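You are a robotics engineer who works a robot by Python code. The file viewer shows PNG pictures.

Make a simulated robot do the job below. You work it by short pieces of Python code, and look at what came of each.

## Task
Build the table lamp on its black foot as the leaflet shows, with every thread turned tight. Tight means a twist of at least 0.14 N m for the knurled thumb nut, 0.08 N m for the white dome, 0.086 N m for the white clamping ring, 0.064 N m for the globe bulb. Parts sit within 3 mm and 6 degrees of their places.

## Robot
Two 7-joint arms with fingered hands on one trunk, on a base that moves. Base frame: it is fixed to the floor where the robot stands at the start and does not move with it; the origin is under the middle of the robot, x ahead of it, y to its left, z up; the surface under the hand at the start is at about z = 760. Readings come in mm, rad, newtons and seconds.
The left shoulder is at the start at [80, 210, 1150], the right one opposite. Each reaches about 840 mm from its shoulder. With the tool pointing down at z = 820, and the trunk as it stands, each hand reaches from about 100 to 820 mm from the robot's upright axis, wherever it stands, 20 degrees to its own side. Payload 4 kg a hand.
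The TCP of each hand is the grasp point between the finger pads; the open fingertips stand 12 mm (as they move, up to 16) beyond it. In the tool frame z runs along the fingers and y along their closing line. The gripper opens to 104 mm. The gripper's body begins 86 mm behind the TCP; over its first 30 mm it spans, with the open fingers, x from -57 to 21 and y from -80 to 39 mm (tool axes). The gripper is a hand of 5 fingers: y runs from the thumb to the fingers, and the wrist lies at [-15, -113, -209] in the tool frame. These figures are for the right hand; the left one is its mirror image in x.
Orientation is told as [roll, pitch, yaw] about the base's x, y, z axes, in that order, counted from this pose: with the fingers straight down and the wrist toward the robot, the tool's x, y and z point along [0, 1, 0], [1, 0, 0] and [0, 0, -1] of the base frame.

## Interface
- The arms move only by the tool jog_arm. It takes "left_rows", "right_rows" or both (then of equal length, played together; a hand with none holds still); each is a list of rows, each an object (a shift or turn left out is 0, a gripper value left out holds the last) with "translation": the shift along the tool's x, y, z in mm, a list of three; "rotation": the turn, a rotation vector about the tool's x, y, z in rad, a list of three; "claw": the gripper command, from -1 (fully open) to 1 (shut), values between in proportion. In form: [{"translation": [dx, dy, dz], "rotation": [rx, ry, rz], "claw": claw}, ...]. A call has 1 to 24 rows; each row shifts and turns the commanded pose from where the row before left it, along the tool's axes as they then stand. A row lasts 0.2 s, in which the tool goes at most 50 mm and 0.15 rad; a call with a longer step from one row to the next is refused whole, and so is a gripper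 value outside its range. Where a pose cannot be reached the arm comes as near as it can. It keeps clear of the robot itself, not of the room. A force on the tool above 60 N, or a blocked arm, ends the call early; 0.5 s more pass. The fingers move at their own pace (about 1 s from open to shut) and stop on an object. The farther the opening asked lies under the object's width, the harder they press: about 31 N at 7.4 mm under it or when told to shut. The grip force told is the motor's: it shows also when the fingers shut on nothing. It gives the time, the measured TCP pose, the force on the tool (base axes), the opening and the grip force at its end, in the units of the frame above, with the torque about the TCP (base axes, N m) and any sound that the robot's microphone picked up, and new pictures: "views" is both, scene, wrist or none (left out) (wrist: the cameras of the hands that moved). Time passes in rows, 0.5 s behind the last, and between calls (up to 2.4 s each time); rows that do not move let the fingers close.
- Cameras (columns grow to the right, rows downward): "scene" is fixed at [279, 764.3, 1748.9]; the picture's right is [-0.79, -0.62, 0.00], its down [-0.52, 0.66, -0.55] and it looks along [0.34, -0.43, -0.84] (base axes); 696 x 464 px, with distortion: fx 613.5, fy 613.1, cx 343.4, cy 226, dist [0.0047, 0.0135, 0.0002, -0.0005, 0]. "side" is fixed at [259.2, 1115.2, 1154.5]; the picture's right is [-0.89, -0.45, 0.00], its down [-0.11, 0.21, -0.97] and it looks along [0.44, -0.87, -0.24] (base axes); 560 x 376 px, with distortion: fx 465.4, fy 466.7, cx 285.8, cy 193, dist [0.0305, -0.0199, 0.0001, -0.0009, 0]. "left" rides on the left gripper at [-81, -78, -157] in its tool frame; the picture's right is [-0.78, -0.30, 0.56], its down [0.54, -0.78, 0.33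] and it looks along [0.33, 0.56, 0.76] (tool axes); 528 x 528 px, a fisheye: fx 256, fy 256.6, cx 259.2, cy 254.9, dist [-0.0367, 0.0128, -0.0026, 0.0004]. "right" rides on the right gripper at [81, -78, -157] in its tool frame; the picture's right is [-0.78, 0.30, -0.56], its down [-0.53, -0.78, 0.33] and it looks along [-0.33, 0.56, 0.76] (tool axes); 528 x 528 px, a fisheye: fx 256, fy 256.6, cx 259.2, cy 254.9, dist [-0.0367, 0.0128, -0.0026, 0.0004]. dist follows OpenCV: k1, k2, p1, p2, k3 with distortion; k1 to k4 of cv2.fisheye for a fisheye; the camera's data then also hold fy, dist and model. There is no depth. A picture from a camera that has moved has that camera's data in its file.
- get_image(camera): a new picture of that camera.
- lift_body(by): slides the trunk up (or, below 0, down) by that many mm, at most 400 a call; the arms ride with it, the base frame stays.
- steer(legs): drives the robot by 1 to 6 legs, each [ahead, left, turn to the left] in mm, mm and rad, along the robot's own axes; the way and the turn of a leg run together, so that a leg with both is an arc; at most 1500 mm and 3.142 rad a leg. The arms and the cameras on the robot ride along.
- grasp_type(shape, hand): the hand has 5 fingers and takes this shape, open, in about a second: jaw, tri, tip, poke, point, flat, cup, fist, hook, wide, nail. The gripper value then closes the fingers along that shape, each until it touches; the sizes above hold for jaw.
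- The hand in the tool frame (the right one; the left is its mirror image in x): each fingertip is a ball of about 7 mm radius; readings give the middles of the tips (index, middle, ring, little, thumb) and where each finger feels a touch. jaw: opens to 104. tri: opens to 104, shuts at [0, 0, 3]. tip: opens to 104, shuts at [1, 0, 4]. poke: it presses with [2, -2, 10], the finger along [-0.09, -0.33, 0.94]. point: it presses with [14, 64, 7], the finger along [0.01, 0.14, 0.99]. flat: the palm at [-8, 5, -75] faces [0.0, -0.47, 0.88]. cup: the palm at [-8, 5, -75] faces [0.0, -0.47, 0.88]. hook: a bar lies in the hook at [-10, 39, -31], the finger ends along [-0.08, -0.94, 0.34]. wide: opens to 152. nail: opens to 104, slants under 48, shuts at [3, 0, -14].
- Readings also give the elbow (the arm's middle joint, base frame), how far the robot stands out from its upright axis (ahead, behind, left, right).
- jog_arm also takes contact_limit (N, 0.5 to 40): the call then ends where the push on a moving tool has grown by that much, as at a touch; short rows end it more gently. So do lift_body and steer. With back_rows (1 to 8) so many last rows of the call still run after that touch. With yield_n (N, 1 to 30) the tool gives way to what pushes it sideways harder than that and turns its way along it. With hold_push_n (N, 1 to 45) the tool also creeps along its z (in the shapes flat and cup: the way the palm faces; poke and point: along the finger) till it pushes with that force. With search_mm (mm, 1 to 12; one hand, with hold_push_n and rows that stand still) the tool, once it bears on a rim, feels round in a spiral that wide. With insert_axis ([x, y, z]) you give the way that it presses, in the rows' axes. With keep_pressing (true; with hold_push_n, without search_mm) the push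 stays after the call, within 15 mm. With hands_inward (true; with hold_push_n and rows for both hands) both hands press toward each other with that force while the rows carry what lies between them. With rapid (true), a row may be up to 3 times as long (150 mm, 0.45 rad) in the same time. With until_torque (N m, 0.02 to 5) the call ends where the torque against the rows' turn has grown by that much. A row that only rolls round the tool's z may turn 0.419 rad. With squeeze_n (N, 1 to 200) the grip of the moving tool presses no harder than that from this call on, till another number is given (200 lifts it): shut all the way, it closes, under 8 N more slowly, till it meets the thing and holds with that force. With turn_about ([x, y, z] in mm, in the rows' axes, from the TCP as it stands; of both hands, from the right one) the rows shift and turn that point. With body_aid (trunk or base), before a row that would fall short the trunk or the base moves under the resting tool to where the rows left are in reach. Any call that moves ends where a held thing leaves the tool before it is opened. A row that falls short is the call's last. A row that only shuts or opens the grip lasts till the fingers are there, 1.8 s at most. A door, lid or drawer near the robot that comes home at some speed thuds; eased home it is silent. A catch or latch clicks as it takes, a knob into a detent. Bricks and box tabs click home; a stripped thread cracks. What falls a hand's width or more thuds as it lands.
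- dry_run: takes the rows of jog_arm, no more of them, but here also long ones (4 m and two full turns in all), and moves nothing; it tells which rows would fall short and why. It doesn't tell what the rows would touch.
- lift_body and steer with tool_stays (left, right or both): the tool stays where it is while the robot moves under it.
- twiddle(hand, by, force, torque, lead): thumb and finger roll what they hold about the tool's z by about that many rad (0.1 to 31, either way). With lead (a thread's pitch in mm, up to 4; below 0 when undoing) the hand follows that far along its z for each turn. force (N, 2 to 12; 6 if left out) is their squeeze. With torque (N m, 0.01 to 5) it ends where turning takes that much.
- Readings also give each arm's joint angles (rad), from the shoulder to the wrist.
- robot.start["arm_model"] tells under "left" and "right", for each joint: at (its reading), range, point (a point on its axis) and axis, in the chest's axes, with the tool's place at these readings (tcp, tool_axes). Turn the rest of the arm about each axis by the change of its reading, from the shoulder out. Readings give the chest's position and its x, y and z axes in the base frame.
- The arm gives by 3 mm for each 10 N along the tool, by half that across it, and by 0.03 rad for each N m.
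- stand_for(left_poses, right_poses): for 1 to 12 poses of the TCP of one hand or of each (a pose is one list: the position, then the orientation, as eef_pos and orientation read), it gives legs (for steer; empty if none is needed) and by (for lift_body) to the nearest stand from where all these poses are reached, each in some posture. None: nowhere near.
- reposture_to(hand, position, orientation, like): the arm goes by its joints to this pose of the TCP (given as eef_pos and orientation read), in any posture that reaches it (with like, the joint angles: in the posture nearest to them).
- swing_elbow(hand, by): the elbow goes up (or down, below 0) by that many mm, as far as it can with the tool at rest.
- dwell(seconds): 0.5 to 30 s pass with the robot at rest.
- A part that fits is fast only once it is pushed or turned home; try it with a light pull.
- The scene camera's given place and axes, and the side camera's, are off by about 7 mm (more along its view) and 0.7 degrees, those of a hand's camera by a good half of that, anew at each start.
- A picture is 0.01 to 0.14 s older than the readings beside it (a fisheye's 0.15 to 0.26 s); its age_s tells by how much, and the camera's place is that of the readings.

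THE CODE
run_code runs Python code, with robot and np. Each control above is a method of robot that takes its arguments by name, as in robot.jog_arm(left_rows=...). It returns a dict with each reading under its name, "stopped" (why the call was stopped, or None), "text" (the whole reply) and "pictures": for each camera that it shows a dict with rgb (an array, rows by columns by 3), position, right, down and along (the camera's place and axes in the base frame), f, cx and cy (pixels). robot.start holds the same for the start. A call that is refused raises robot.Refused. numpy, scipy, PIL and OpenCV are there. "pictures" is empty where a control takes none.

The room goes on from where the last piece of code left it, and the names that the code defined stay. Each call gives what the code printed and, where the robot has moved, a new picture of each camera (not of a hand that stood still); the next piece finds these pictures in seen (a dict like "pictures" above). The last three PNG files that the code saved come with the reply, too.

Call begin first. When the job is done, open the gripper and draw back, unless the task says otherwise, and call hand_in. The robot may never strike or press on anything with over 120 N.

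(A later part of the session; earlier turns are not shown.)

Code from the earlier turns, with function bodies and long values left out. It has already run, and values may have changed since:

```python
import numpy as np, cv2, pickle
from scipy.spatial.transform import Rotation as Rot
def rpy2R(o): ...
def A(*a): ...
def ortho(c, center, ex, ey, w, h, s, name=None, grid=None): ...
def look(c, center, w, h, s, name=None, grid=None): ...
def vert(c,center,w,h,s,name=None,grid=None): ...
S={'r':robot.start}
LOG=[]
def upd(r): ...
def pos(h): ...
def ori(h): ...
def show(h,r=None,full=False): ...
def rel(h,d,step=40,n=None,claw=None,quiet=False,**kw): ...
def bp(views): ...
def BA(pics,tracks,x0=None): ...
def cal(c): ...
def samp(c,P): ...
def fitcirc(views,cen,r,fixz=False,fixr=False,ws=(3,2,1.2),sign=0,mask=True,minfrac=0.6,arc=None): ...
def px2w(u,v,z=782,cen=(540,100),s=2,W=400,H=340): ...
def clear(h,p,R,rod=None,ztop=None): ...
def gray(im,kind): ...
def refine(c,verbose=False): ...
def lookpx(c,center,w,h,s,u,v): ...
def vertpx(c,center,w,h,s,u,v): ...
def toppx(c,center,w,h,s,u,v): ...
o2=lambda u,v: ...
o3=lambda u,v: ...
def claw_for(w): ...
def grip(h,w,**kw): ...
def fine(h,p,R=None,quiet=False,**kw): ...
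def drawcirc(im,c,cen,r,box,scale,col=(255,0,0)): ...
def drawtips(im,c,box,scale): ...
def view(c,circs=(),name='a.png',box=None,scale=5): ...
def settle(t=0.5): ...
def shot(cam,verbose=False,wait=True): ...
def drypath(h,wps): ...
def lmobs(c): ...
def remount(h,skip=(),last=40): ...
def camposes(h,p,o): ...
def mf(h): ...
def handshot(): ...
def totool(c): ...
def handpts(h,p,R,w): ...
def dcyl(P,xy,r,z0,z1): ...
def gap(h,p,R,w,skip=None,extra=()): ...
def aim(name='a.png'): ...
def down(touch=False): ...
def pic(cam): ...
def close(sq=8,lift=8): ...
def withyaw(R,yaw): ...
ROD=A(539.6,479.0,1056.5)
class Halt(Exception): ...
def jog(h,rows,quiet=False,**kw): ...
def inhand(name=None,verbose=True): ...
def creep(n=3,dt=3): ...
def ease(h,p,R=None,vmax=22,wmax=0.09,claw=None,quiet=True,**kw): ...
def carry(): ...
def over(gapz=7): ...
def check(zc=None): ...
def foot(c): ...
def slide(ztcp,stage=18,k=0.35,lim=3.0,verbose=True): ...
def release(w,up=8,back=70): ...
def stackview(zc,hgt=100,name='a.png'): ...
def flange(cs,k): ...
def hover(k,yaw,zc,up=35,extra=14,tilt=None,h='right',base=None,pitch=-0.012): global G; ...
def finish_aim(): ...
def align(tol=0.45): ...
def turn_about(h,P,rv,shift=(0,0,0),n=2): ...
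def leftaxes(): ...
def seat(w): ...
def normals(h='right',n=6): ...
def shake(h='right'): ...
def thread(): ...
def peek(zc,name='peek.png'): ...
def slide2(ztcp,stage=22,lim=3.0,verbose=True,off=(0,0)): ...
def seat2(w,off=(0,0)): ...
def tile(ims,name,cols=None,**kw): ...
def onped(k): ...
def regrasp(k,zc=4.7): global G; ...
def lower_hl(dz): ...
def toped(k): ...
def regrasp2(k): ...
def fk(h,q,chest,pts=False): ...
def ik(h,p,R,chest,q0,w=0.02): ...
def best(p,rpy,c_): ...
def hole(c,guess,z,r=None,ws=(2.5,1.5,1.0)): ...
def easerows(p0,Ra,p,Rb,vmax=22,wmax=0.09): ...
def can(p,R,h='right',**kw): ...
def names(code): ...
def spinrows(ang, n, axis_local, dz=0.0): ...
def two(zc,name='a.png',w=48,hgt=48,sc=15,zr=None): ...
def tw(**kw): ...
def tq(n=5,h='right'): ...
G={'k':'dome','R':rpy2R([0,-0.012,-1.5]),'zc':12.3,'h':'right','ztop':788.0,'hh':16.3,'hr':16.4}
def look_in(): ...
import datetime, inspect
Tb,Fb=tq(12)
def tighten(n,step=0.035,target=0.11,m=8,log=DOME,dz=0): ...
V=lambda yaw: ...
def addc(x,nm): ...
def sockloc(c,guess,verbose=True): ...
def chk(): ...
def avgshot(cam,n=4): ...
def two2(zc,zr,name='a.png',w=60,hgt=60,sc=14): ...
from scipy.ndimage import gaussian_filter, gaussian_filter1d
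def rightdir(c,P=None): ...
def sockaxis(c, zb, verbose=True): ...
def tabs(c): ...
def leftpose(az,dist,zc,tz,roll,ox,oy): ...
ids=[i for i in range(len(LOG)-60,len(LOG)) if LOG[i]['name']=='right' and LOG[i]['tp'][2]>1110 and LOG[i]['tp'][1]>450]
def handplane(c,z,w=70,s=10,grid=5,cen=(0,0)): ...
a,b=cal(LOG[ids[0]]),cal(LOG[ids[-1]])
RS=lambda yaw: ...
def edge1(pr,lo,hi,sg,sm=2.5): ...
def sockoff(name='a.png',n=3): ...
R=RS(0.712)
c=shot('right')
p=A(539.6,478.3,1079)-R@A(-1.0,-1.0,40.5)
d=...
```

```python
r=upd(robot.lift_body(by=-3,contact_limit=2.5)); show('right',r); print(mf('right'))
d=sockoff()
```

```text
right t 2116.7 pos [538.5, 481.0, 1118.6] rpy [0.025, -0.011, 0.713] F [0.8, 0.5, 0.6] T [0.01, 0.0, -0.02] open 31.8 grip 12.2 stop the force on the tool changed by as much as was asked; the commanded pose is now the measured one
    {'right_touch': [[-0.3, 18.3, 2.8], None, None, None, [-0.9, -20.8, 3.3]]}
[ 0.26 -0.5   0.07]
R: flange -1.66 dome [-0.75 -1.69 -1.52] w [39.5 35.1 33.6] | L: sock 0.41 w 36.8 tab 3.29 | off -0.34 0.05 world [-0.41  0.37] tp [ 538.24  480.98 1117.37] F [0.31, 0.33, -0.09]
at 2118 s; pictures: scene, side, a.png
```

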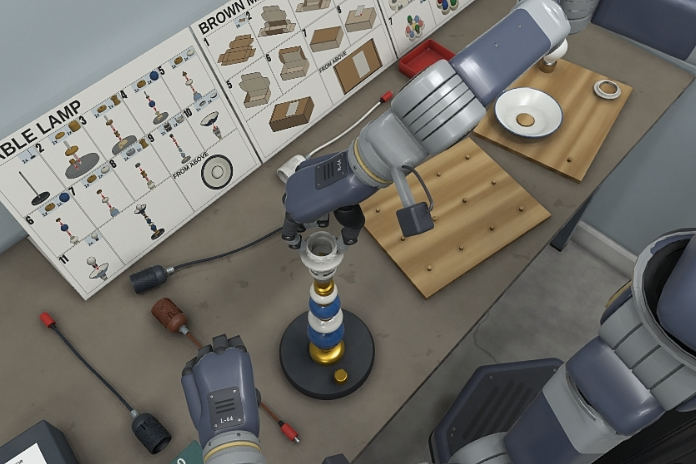

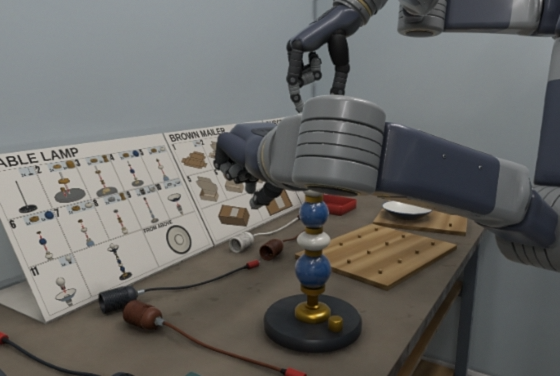

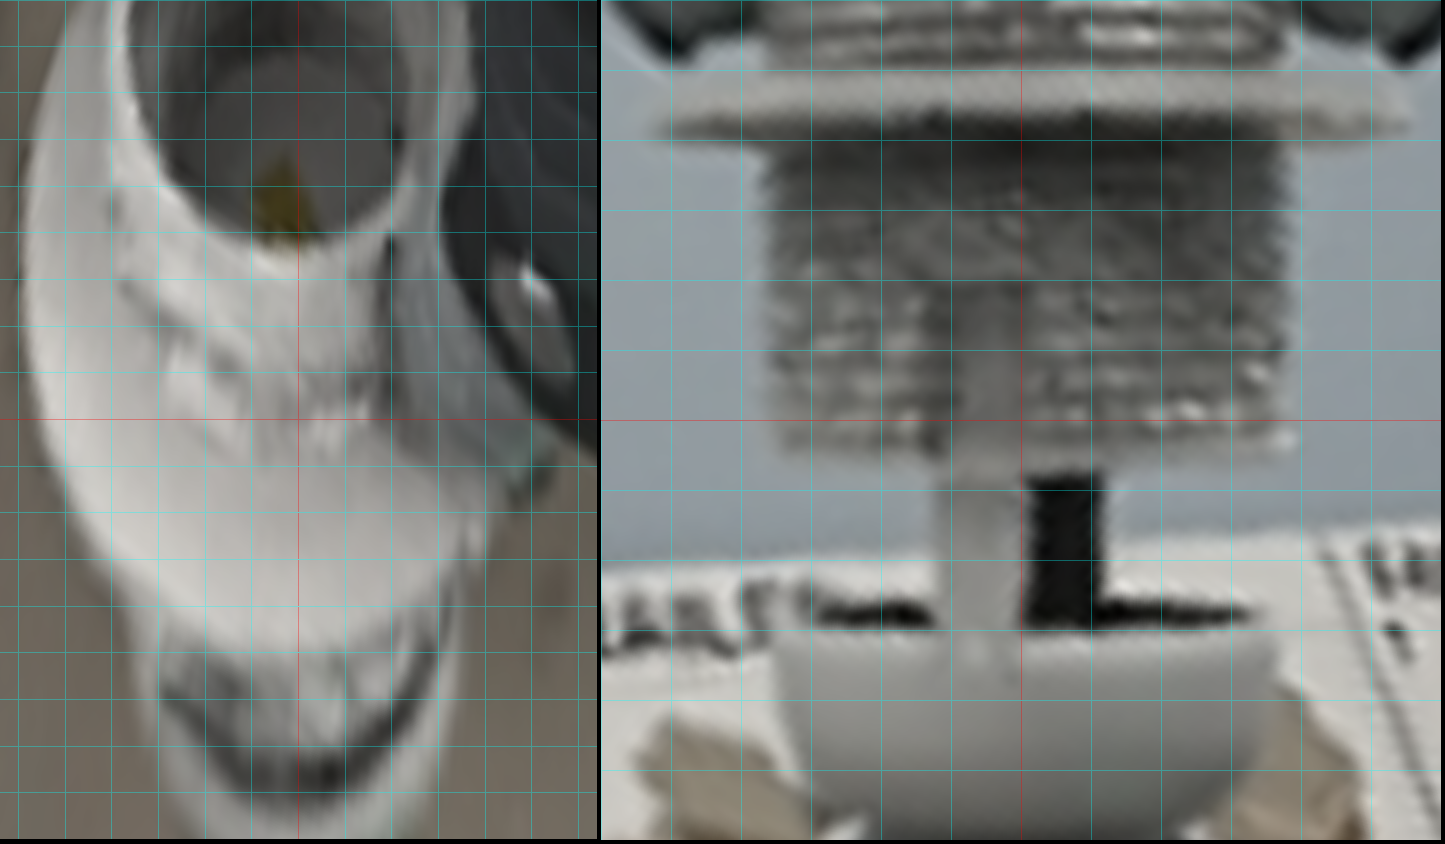

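```python
ims=[]
for i in range(4):
    r=rel('right',[0,0,-0.8],n=1,quiet=True); T,F=tq(3)
    l=shot('left',wait=False); ims.append(vert(l,[ROD[0],ROD[1],1085],64,56,11,grid=5))
    print(pos('right'),'F',F.round(2),'T',(T-Tb).round(3),r.get('heard'),S['r'].get('right_touch'))
    if F[2]>8 or np.linalg.norm(F[:2])>2.5: break
tile(ims,'a.png',cols=2);
```

```text
[ 539.8  481.1 1118. ] F [-0.56  0.16  1.77] T [-0.011 -0.015 -0.009] None [[0.1, 17.9, 4.1], None, None, None, [-0.9, -20.7, 3.4]]
[ 539.8  481.1 1118. ] F [0.16 0.34 1.83] T [-0.011  0.015 -0.012] None [[-0.5, 17.9, 4.0], None, None, None, [-1.2, -20.7, 2.7]]
[ 539.8  481.4 1117.7] F [ 0.27 -0.29  3.8 ] T [ 0.026 -0.015 -0.009] None [[0.2, 18.2, 4.6], None, None, None, [-1.2, -19.3, 3.1]]
[ 539.1  481.2 1116.8] F [ 0.31 -0.09  5.46] T [ 0.002 -0.002  0.001] None [[0.3, 18.8, 3.8], None, None, None, [-0.1, -20.7, 2.9]]
at 2126 s; pictures: scene, side, a.png
```

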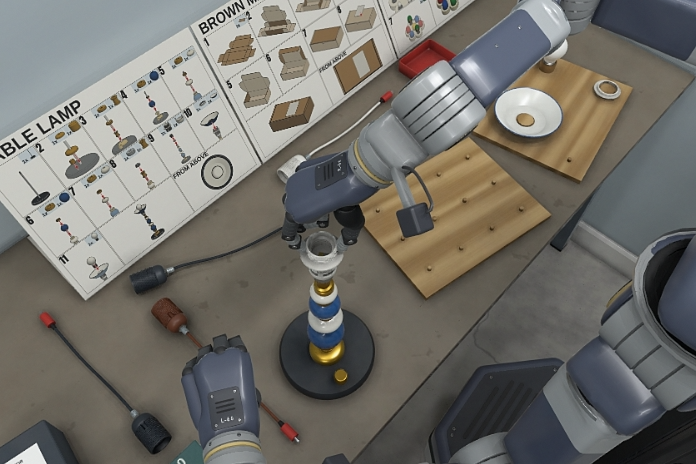

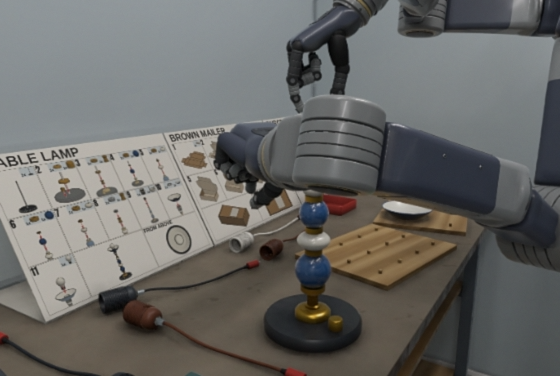

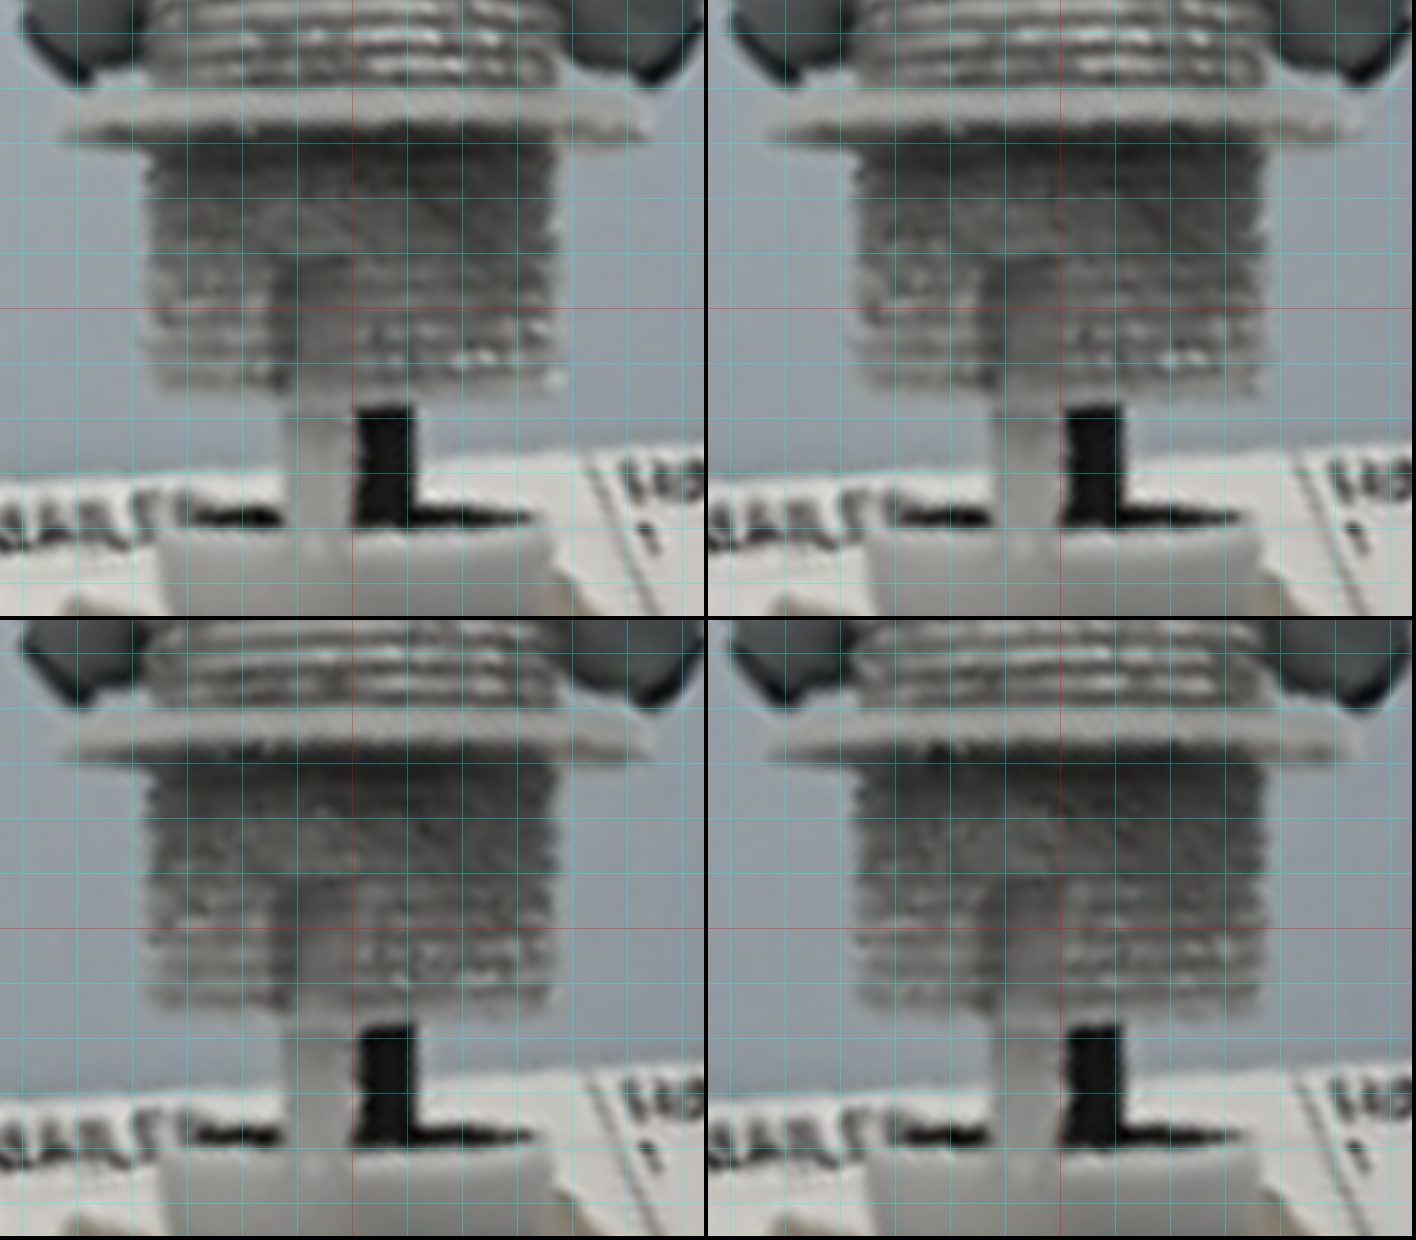

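```python
ims=[]
for i in range(6):
    r=rel('right',[0,0,-0.9],n=1,quiet=True); T,F=tq(2)
    l=shot('left',wait=False); ims.append(vert(l,[ROD[0],ROD[1],1085],64,56,9,grid=5))
    print(pos('right'),'F',F.round(2),'T',(T-Tb).round(3),r.get('heard'),S['r'].get('right_touch'))
    if F[2]>13 or F[2]<4 or np.linalg.norm(F[:2])>2.5: break
tile(ims,'a.png',cols=3);
```

```text
[ 539.5  481.2 1116.9] F [-0.44 -1.23  5.7 ] T [-0.039  0.053 -0.007] None [[-0.5, 17.4, 3.9], None, None, None, [-0.6, -19.4, 3.0]]
[ 539.7  481.5 1116.7] F [-0.43 -1.72  7.24] T [-0.044  0.028  0.023] None [[0.0, 17.2, 3.5], None, None, None, [-0.4, -19.7, 3.2]]
[ 539.4  481.3 1116.4] F [ 0.04 -1.12  8.81] T [-0.034  0.033  0.012] None [[-0.2, 16.8, 4.6], None, None, None, [-1.0, -19.8, 2.8]]
[ 539.1  481.5 1116.7] F [-0.24 -1.62 10.16] T [-0.039  0.038 -0.017] None [[1.1, 16.7, 4.1], None, None, None, [-1.0, -20.3, 2.9]]
[ 538.9  481.3 1116.5] F [ 0.16 -1.24 10.58] T [-0.004  0.013 -0.038] None [[0.8, 17.8, 4.8], None, None, None, [-1.1, -19.8, 3.1]]
[ 538.5  481.6 1116.4] F [ 0.74 -1.65 12.22] T [-0.019  0.003 -0.012] None [[1.7, 17.5, 3.5], None, None, None, [-0.1, -20.0, 2.3]]
at 2135 s; pictures: scene, side, a.png
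```

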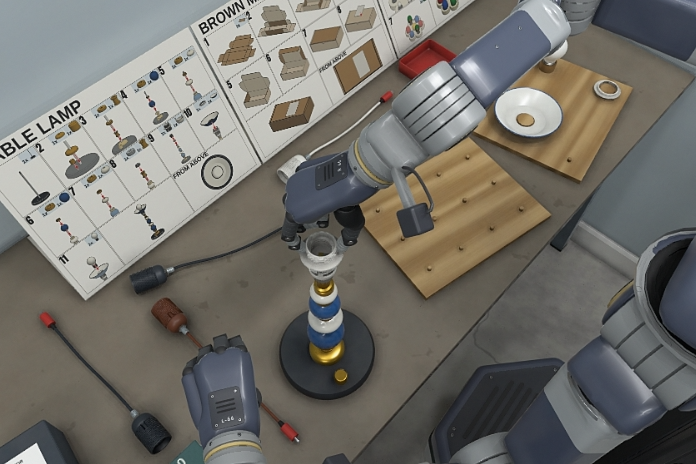

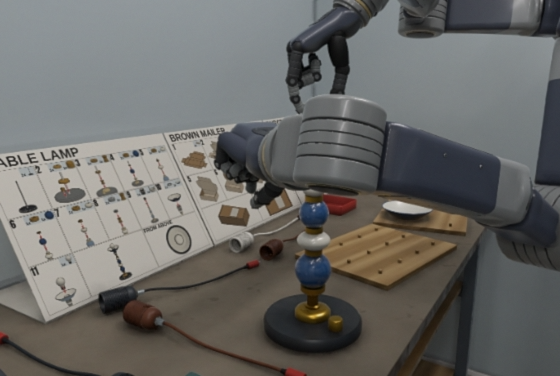

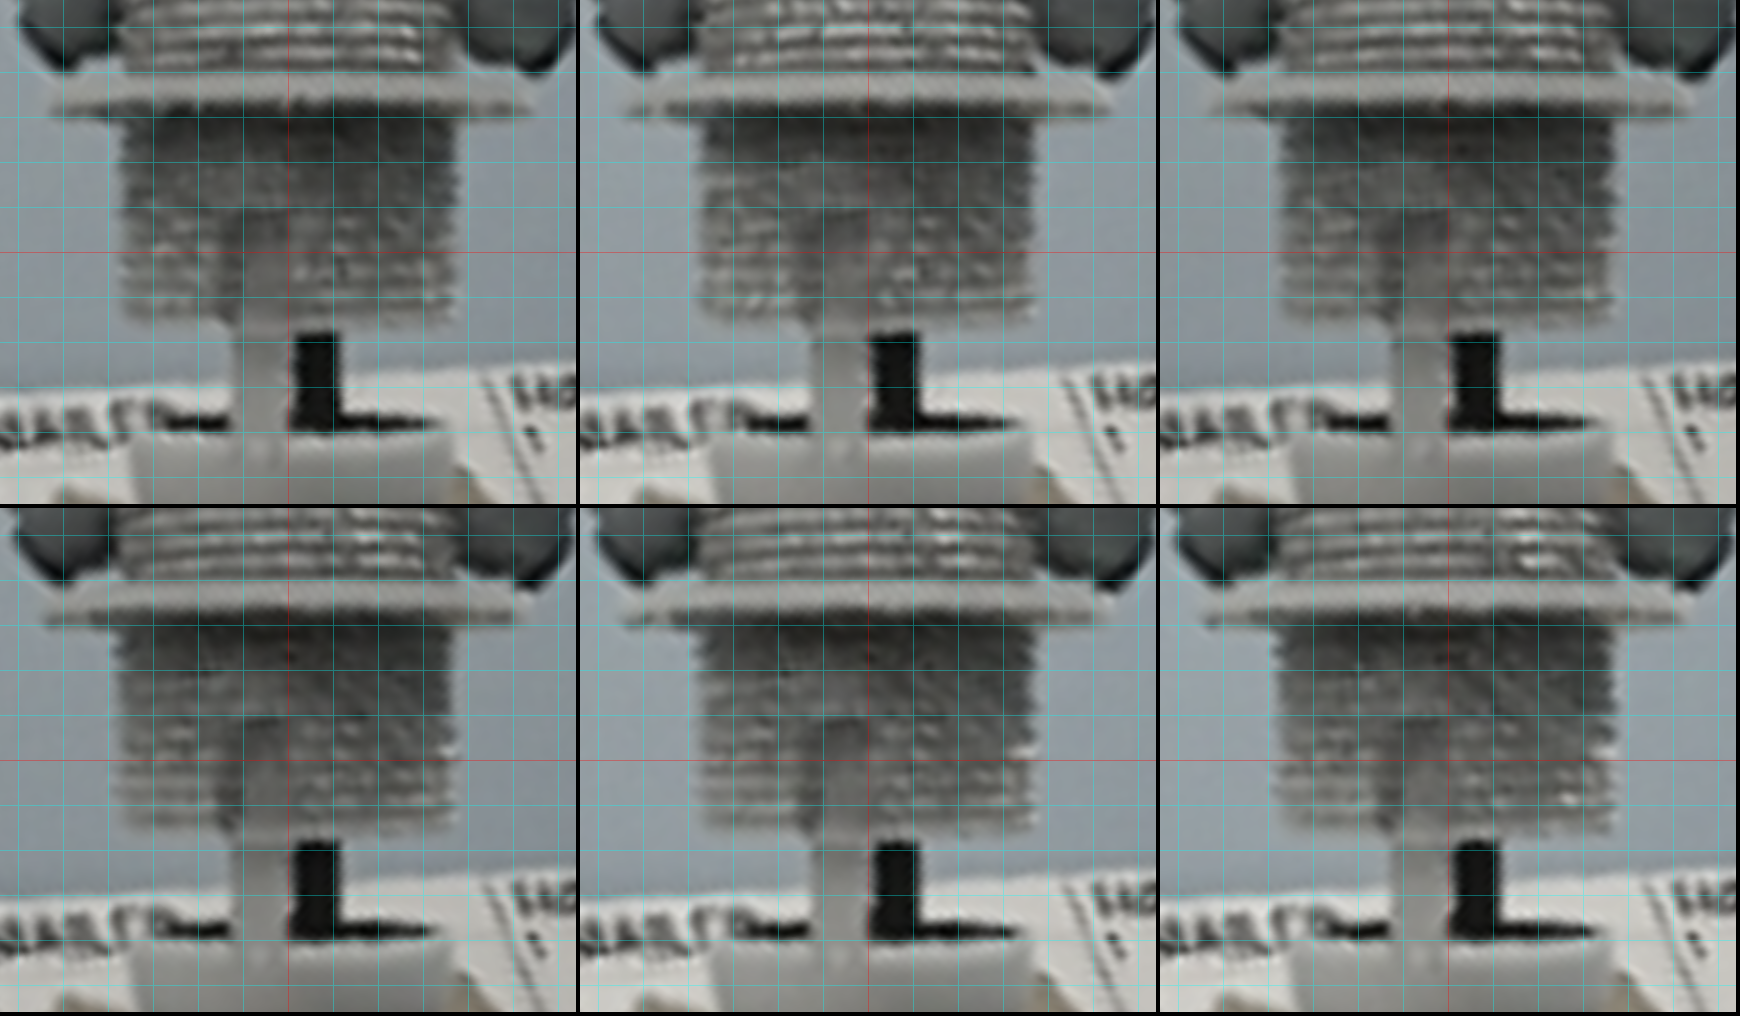

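```python
r=rel('right',[0,0,5.6],n=4,quiet=True); T,F=tq(3); print(pos('right'),F,T-Tb)
cl=avgshot('left',8); cr=avgshot('right',6)
im=np.asarray(vert(cl,[ROD[0],ROD[1],1079],44,36,26)).astype(float); im=np.clip((im-40)*1.7,0,255)
im2=np.asarray(look(cr,[ROD[0],ROD[1],1072],60,60,15.5)).astype(float)
tile([im,im2],'a.png');
```

```text
[ 539.6  481.1 1116.1] [ 0.713 -0.083  4.443] [-0.001 -0.028  0.001]
at 2138 s; pictures: scene, side, a.png
```

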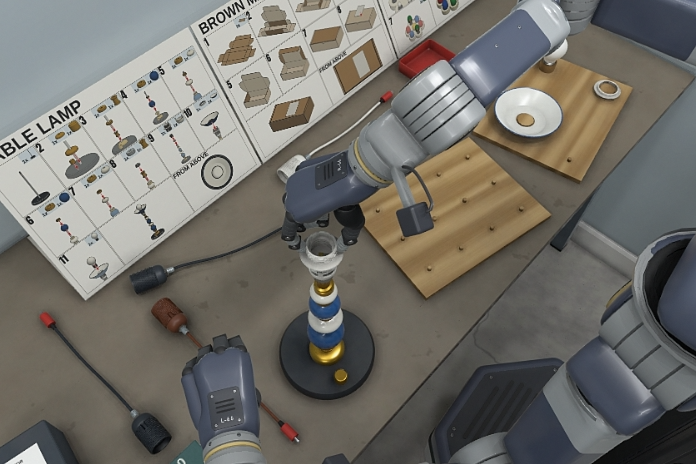

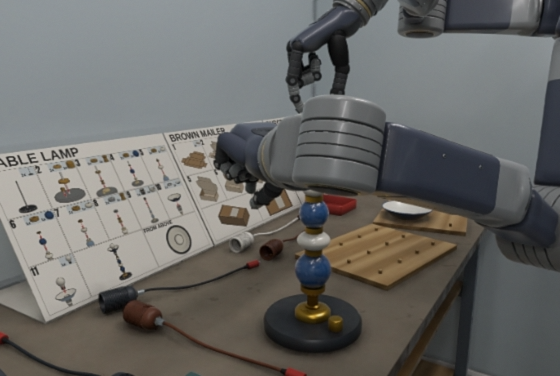

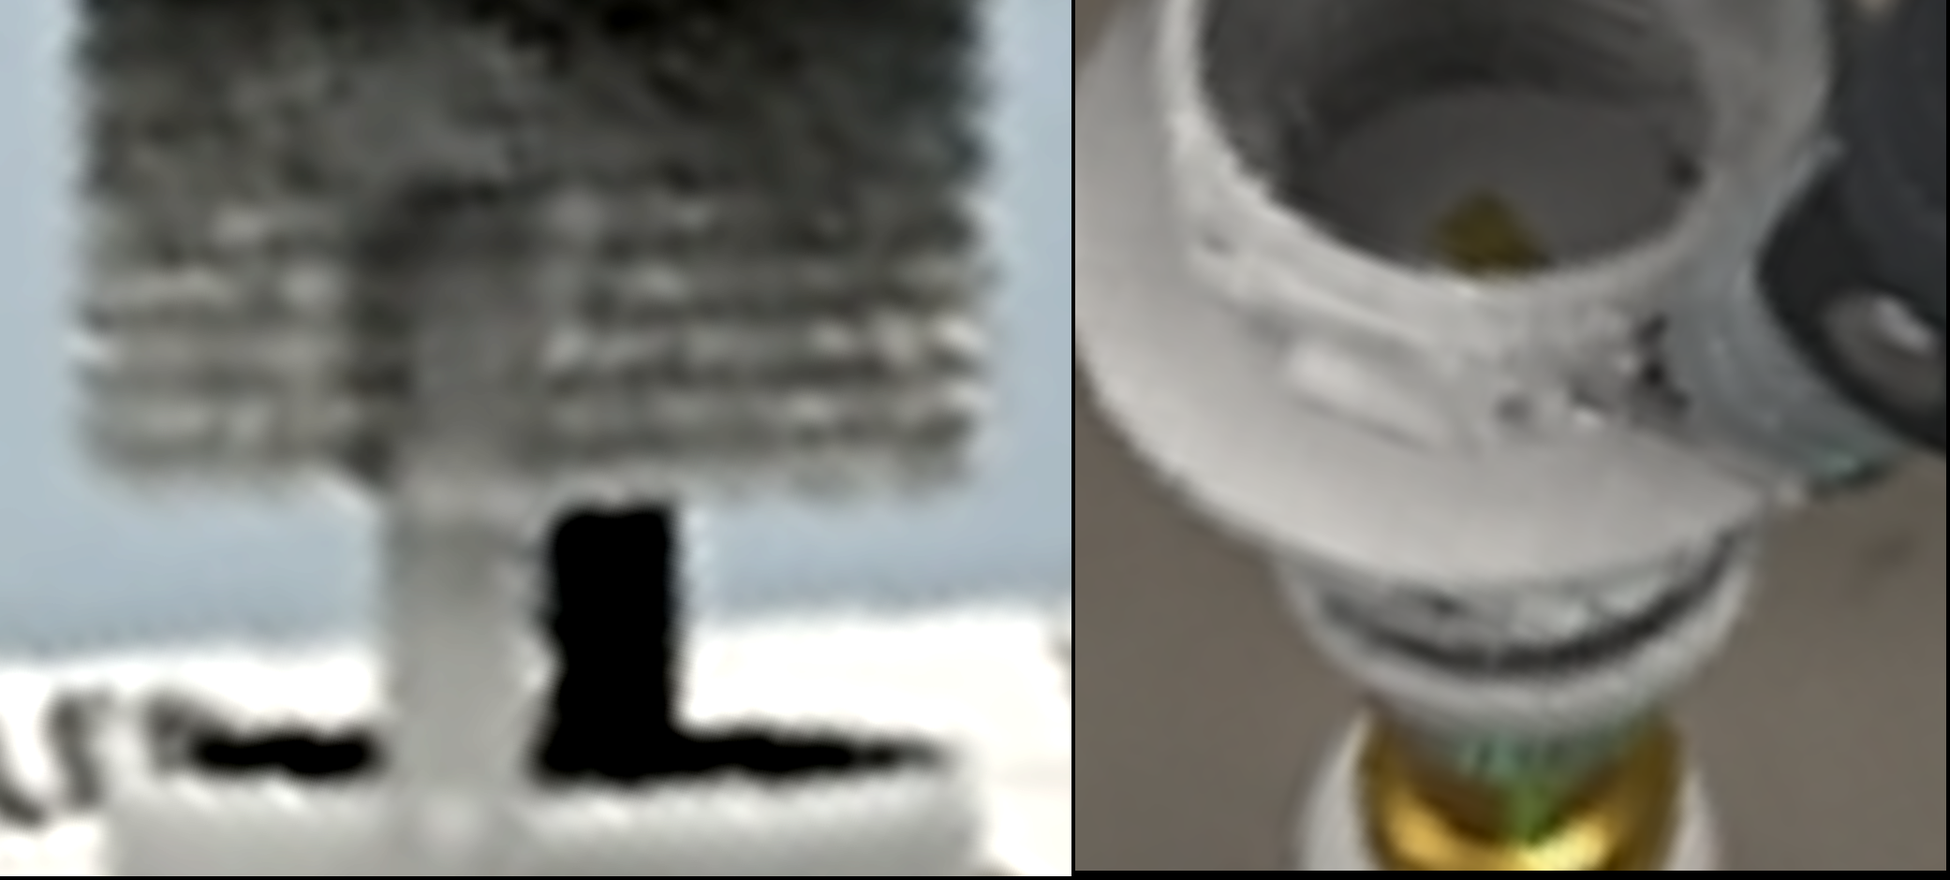

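```python
r=rel('right',[0,0,2.0],n=2,quiet=True); T,F=tq(3); print(pos('right'),F,T-Tb)
axl=A(-0.7,-0.9,0); ims=[]
for a in (-0.015,-0.015,-0.015):
    jog('right',spinrows(a,2,axl),quiet=True); T,F=tq(4); l=shot('left',wait=False); ims.append(vert(l,[ROD[0],ROD[1],1080],50,40,12,grid=5))
    print(S['r']['right_orientation'],pos('right'),'F',F.round(2),'T',(T-Tb).round(3))
    if abs(T[2]-Tb[2])>0.05: break
tile(ims,'a.png',cols=3);
```

```text
[ 539.4  481.2 1116.6] [ 0.257 -0.06   0.883] [-0.004 -0.032  0.001]
[0.022, -0.011, 0.728] [ 539.5  481.4 1116.4] F [ 0.58 -0.36  2.09] T [ 0.028 -0.012  0.008]
[0.023, -0.009, 0.743] [ 539.1  481.4 1116.4] F [ 0.75 -0.06  2.13] T [ 0.013 -0.017  0.012]
[0.022, -0.011, 0.757] [ 539.1  481.4 1116.2] F [ 0.41 -0.49  2.02] T [ 0.016 -0.017 -0.022]
at 2148 s; pictures: scene, side, a.png
```

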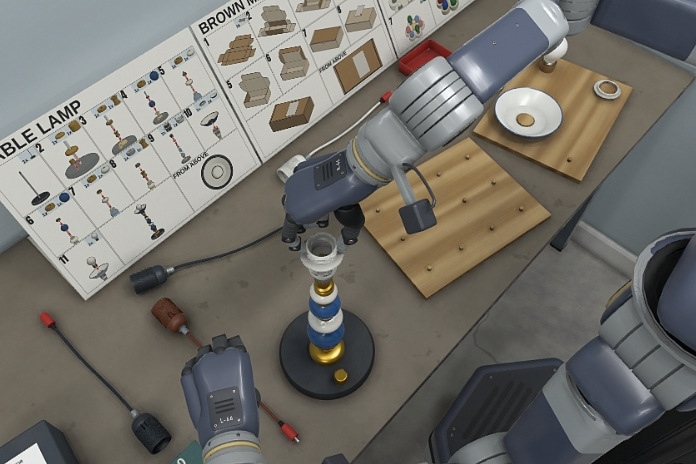

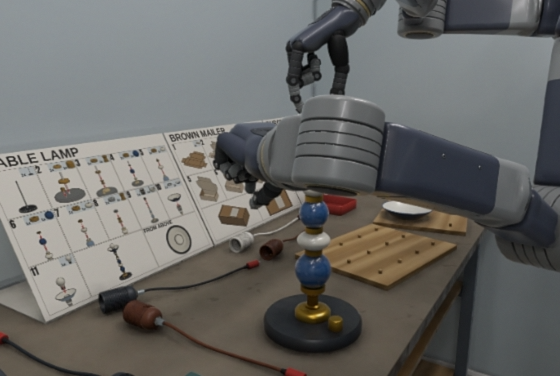

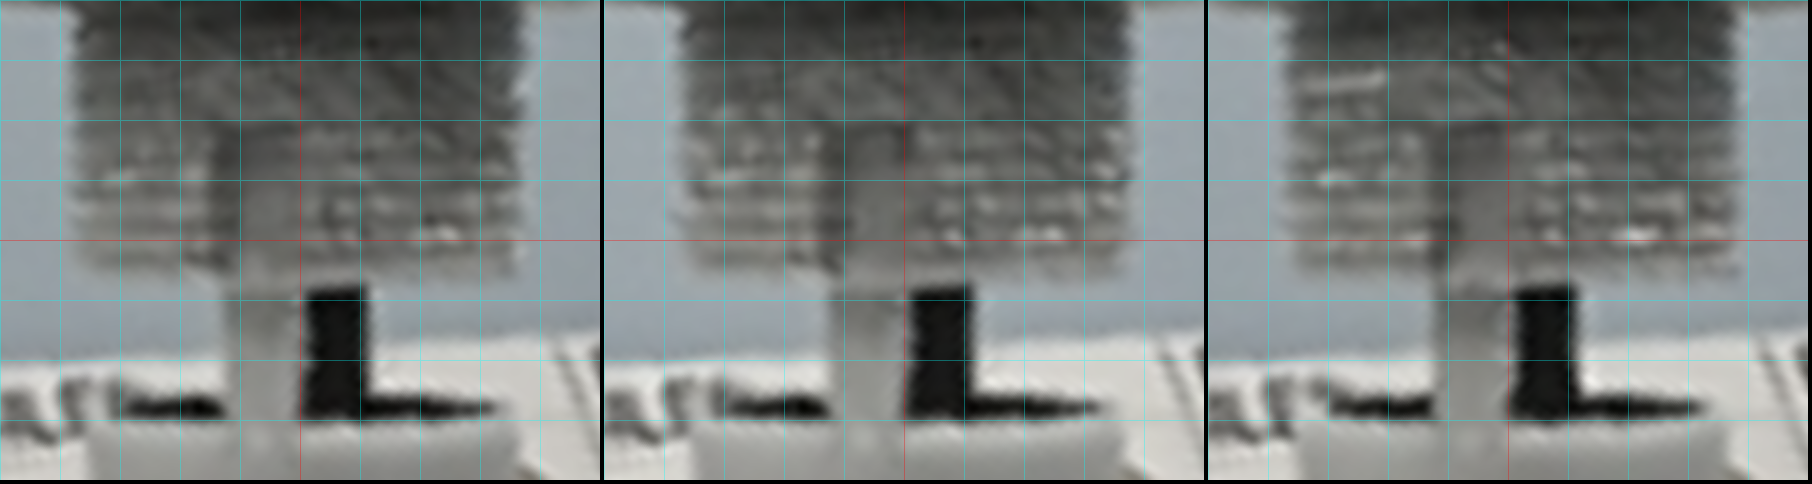

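```python
jog('right',spinrows(0.012,2,axl),quiet=True)
r=jog('right',[{'claw':1}],squeeze_n=18,quiet=True); T,F=tq(3); print(pos('right'),F,T-Tb,S['r']['right_opening'],S['r']['right_gripper_force'])
d=sockoff()
```

```text
[ 540.4  481.4 1116.7] [0.23  0.057 0.627] [ 0.029  0.008 -0.016] 32.2 18.1
R: flange -2.51 dome [-1.58 -2.03 -1.17] w [37.8 36.3 36.5] | L: sock -0.6 w 37.2 tab 3.24 | off -0.92 -0.92 world [0.42 0.91] tp [ 539.65  479.58 1116.69] F [0.15, -0.11, 1.34]
at 2152 s; pictures: scene, side, a.png
```

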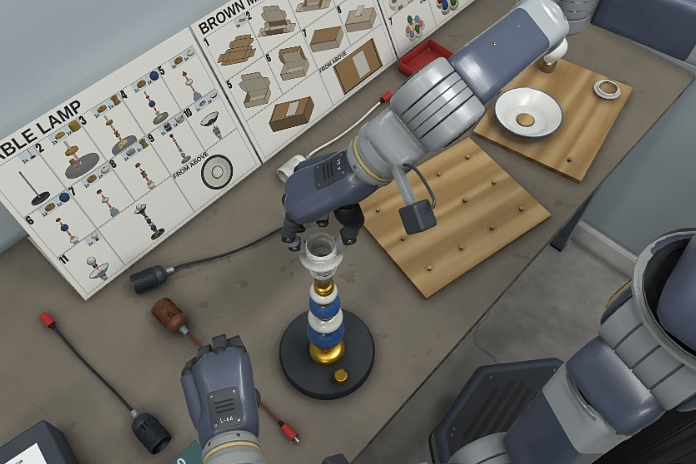

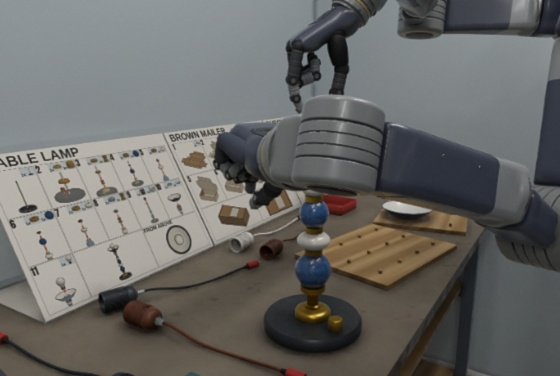

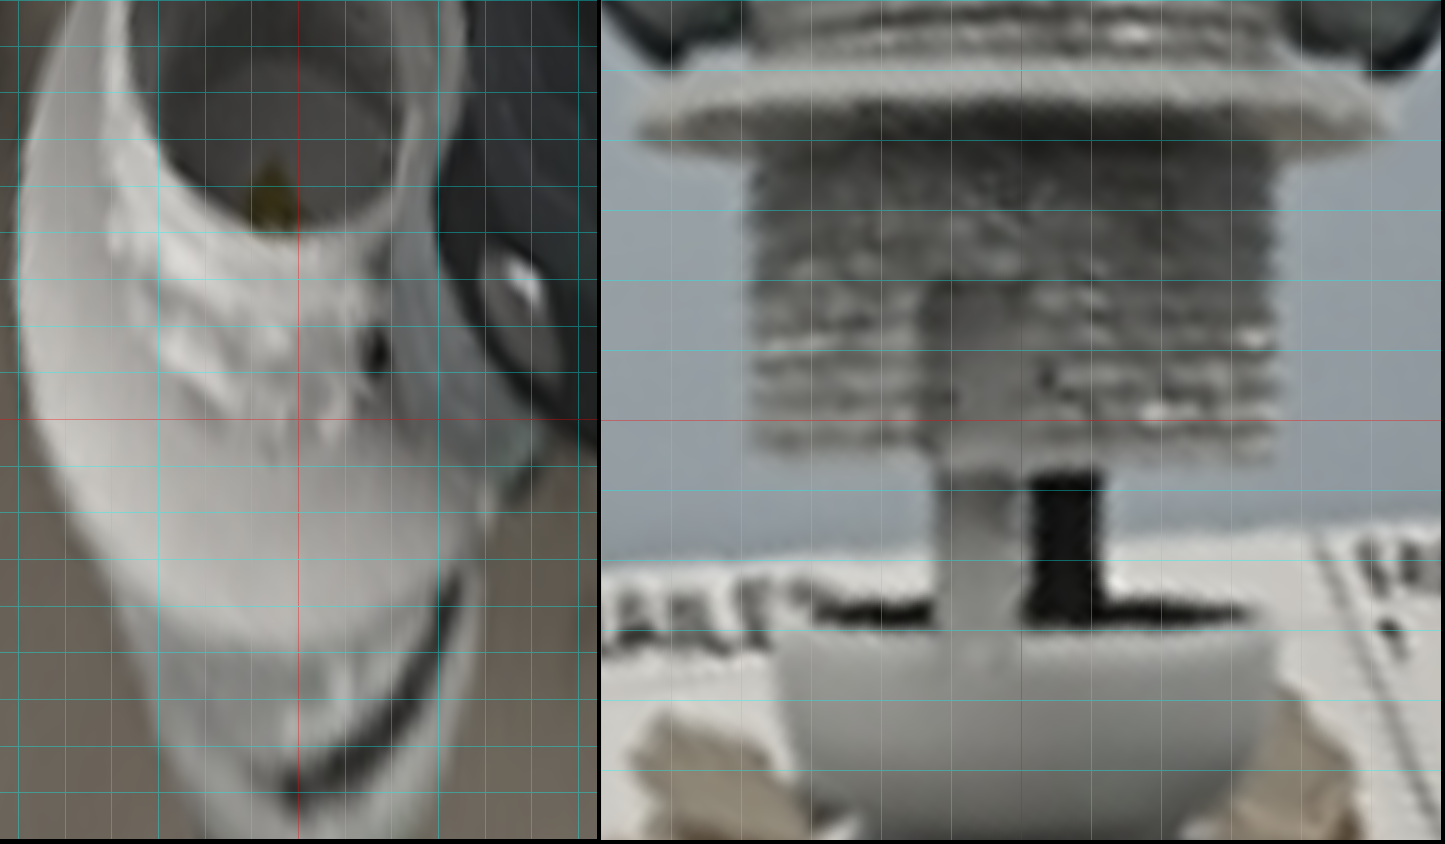

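```python
rel('right',[0,0,9],step=2,quiet=True); chk()
La=avgshot('left'); Ra_=avgshot('right',2); Ra0=ori('right')
R=Rot.from_rotvec([0,0,-1.33]).as_matrix()@ori('right')
ease('right',pos('right'),R,wmax=0.08); chk()
Lb=avgshot('left'); Rb_=avgshot('right',2); Rb0=ori('right')
tile([vert(La,[ROD[0],ROD[1],1095],70,80,13,grid=5),vert(Lb,[ROD[0],ROD[1],1095],70,80,13,grid=5)],'a.png'); print(Ra_['tp'],Rb_['tp'],La['position'])
```

```text
[ 540.3  480.9 1125.4] [0.021, -0.019, 0.75] open 32.1 18.6
[ 538.7  482.4 1125.6] [0.019, -0.014, -0.583] open 31.1 17.6
[ 538.898  480.178 1126.222] [ 538.922  483.075 1126.702] [ 376.55   660.753 1086.105]
at 2160 s; pictures: scene, right, side, a.png
```

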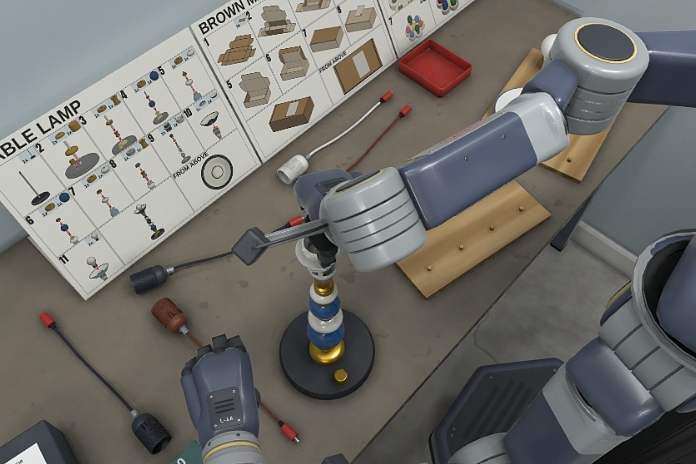

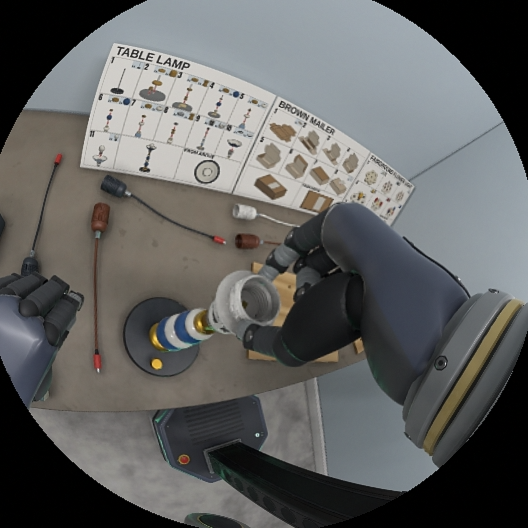

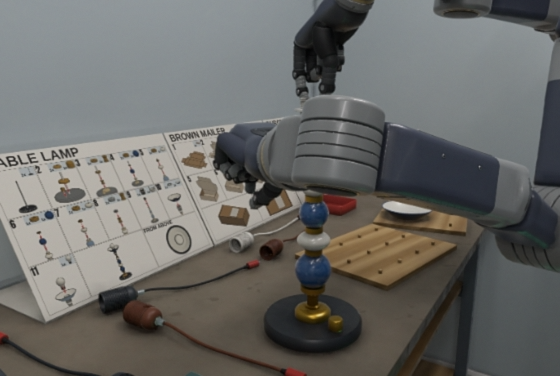

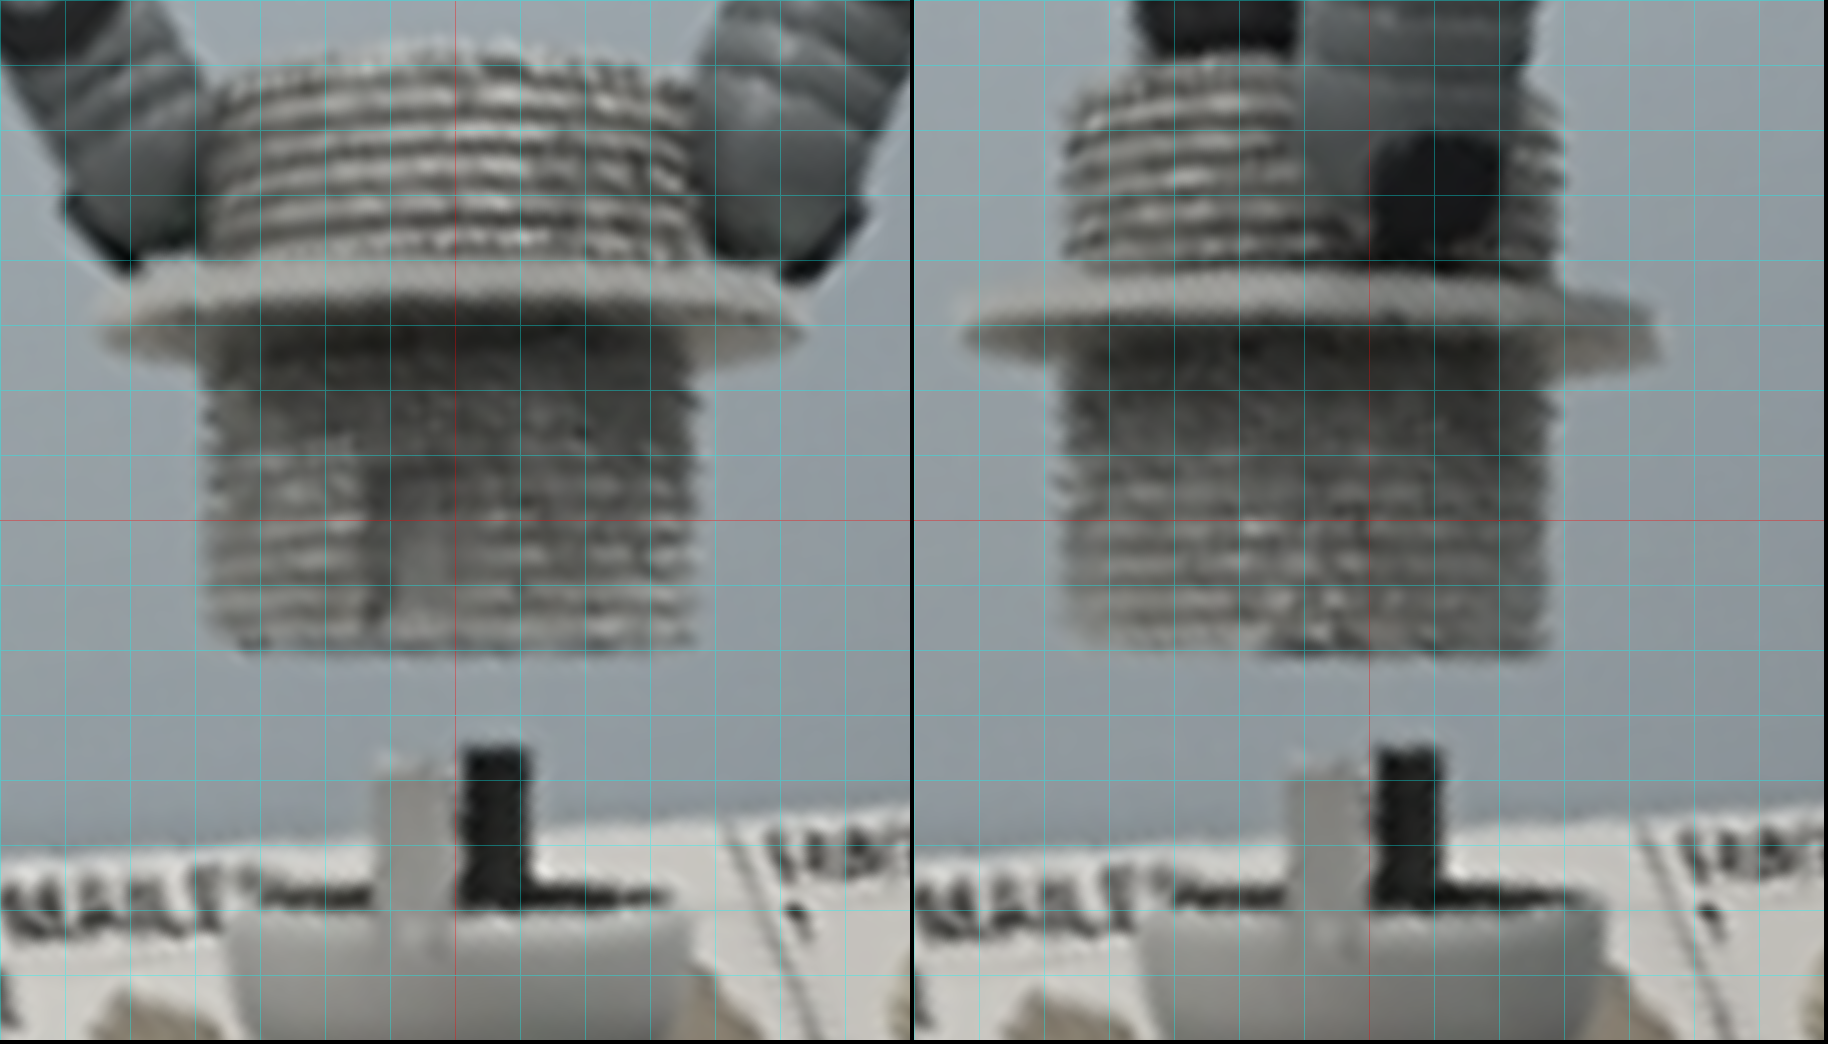

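```python
RS2=Rot.from_rotvec([0,0,-0.005]).as_matrix()@Ra0@Rot.from_rotvec([0,-0.019,0]).as_matrix()
ease('right',[539.8,479.6,1124],RS2,wmax=0.08); chk()
ease('right',[539.8,479.6,1119.5],RS2,vmax=2); chk(); d=sockoff()
for i in range(5):
    if np.linalg.norm(d)<0.3: break
    rel('right',[-d[0]*0.7,-d[1]*0.7,np.clip(1118.6-pos('right')[2],-0.6,0.6)],n=2,quiet=True); d=sockoff()
```

```text
[ 539.7  478.8 1124.2] [-0.002, -0.017, 0.748] open 31.0 17.7
[ 540.2  479.3 1118.8] [0.008, -0.015, 0.747] open 31.0 17.6
R: flange -1.31 dome [-0.17 -0.2  -0.2 ] w [37.  36.8 36.2] | L: sock 0.32 w 36.9 tab 3.09 | off -1.12 0.16 world [-1.25  1.15] tp [ 540.21  478.79 1119.4 ] F [0.13, 0.21, -0.31]
R: flange -0.21 dome [0.23 0.07 0.24] w [37.1 36.9 36.6] | L: sock 0.47 w 36.7 tab 3.02 | off -0.39 0.38 world [-0.88  0.41] tp [ 540.46  477.82 1118.28] F [0.18, -0.18, -0.1]
R: flange 1.73 dome [0.72 0.07 0.25] w [36.9 35.4 34.9] | L: sock 0.19 w 36.5 tab 3.23 | off 1.38 -0.11 world [ 1.41 -1.4 ] tp [ 541.98  476.37 1116.82] F [-0.07, 0.47, -0.09]
R: flange 0.15 dome [-0.48 -0.03  0.49] w [36.9 37.5 36.4] | L: sock 0.29 w 36.6 tab 3.07 | off 0.16 0.16 world [-0.07 -0.15] tp [ 540.42  477.93 1118.44] F [-0.15, -0.11, -0.25]
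at 2172 s; pictures: scene, right, side, a.png
```

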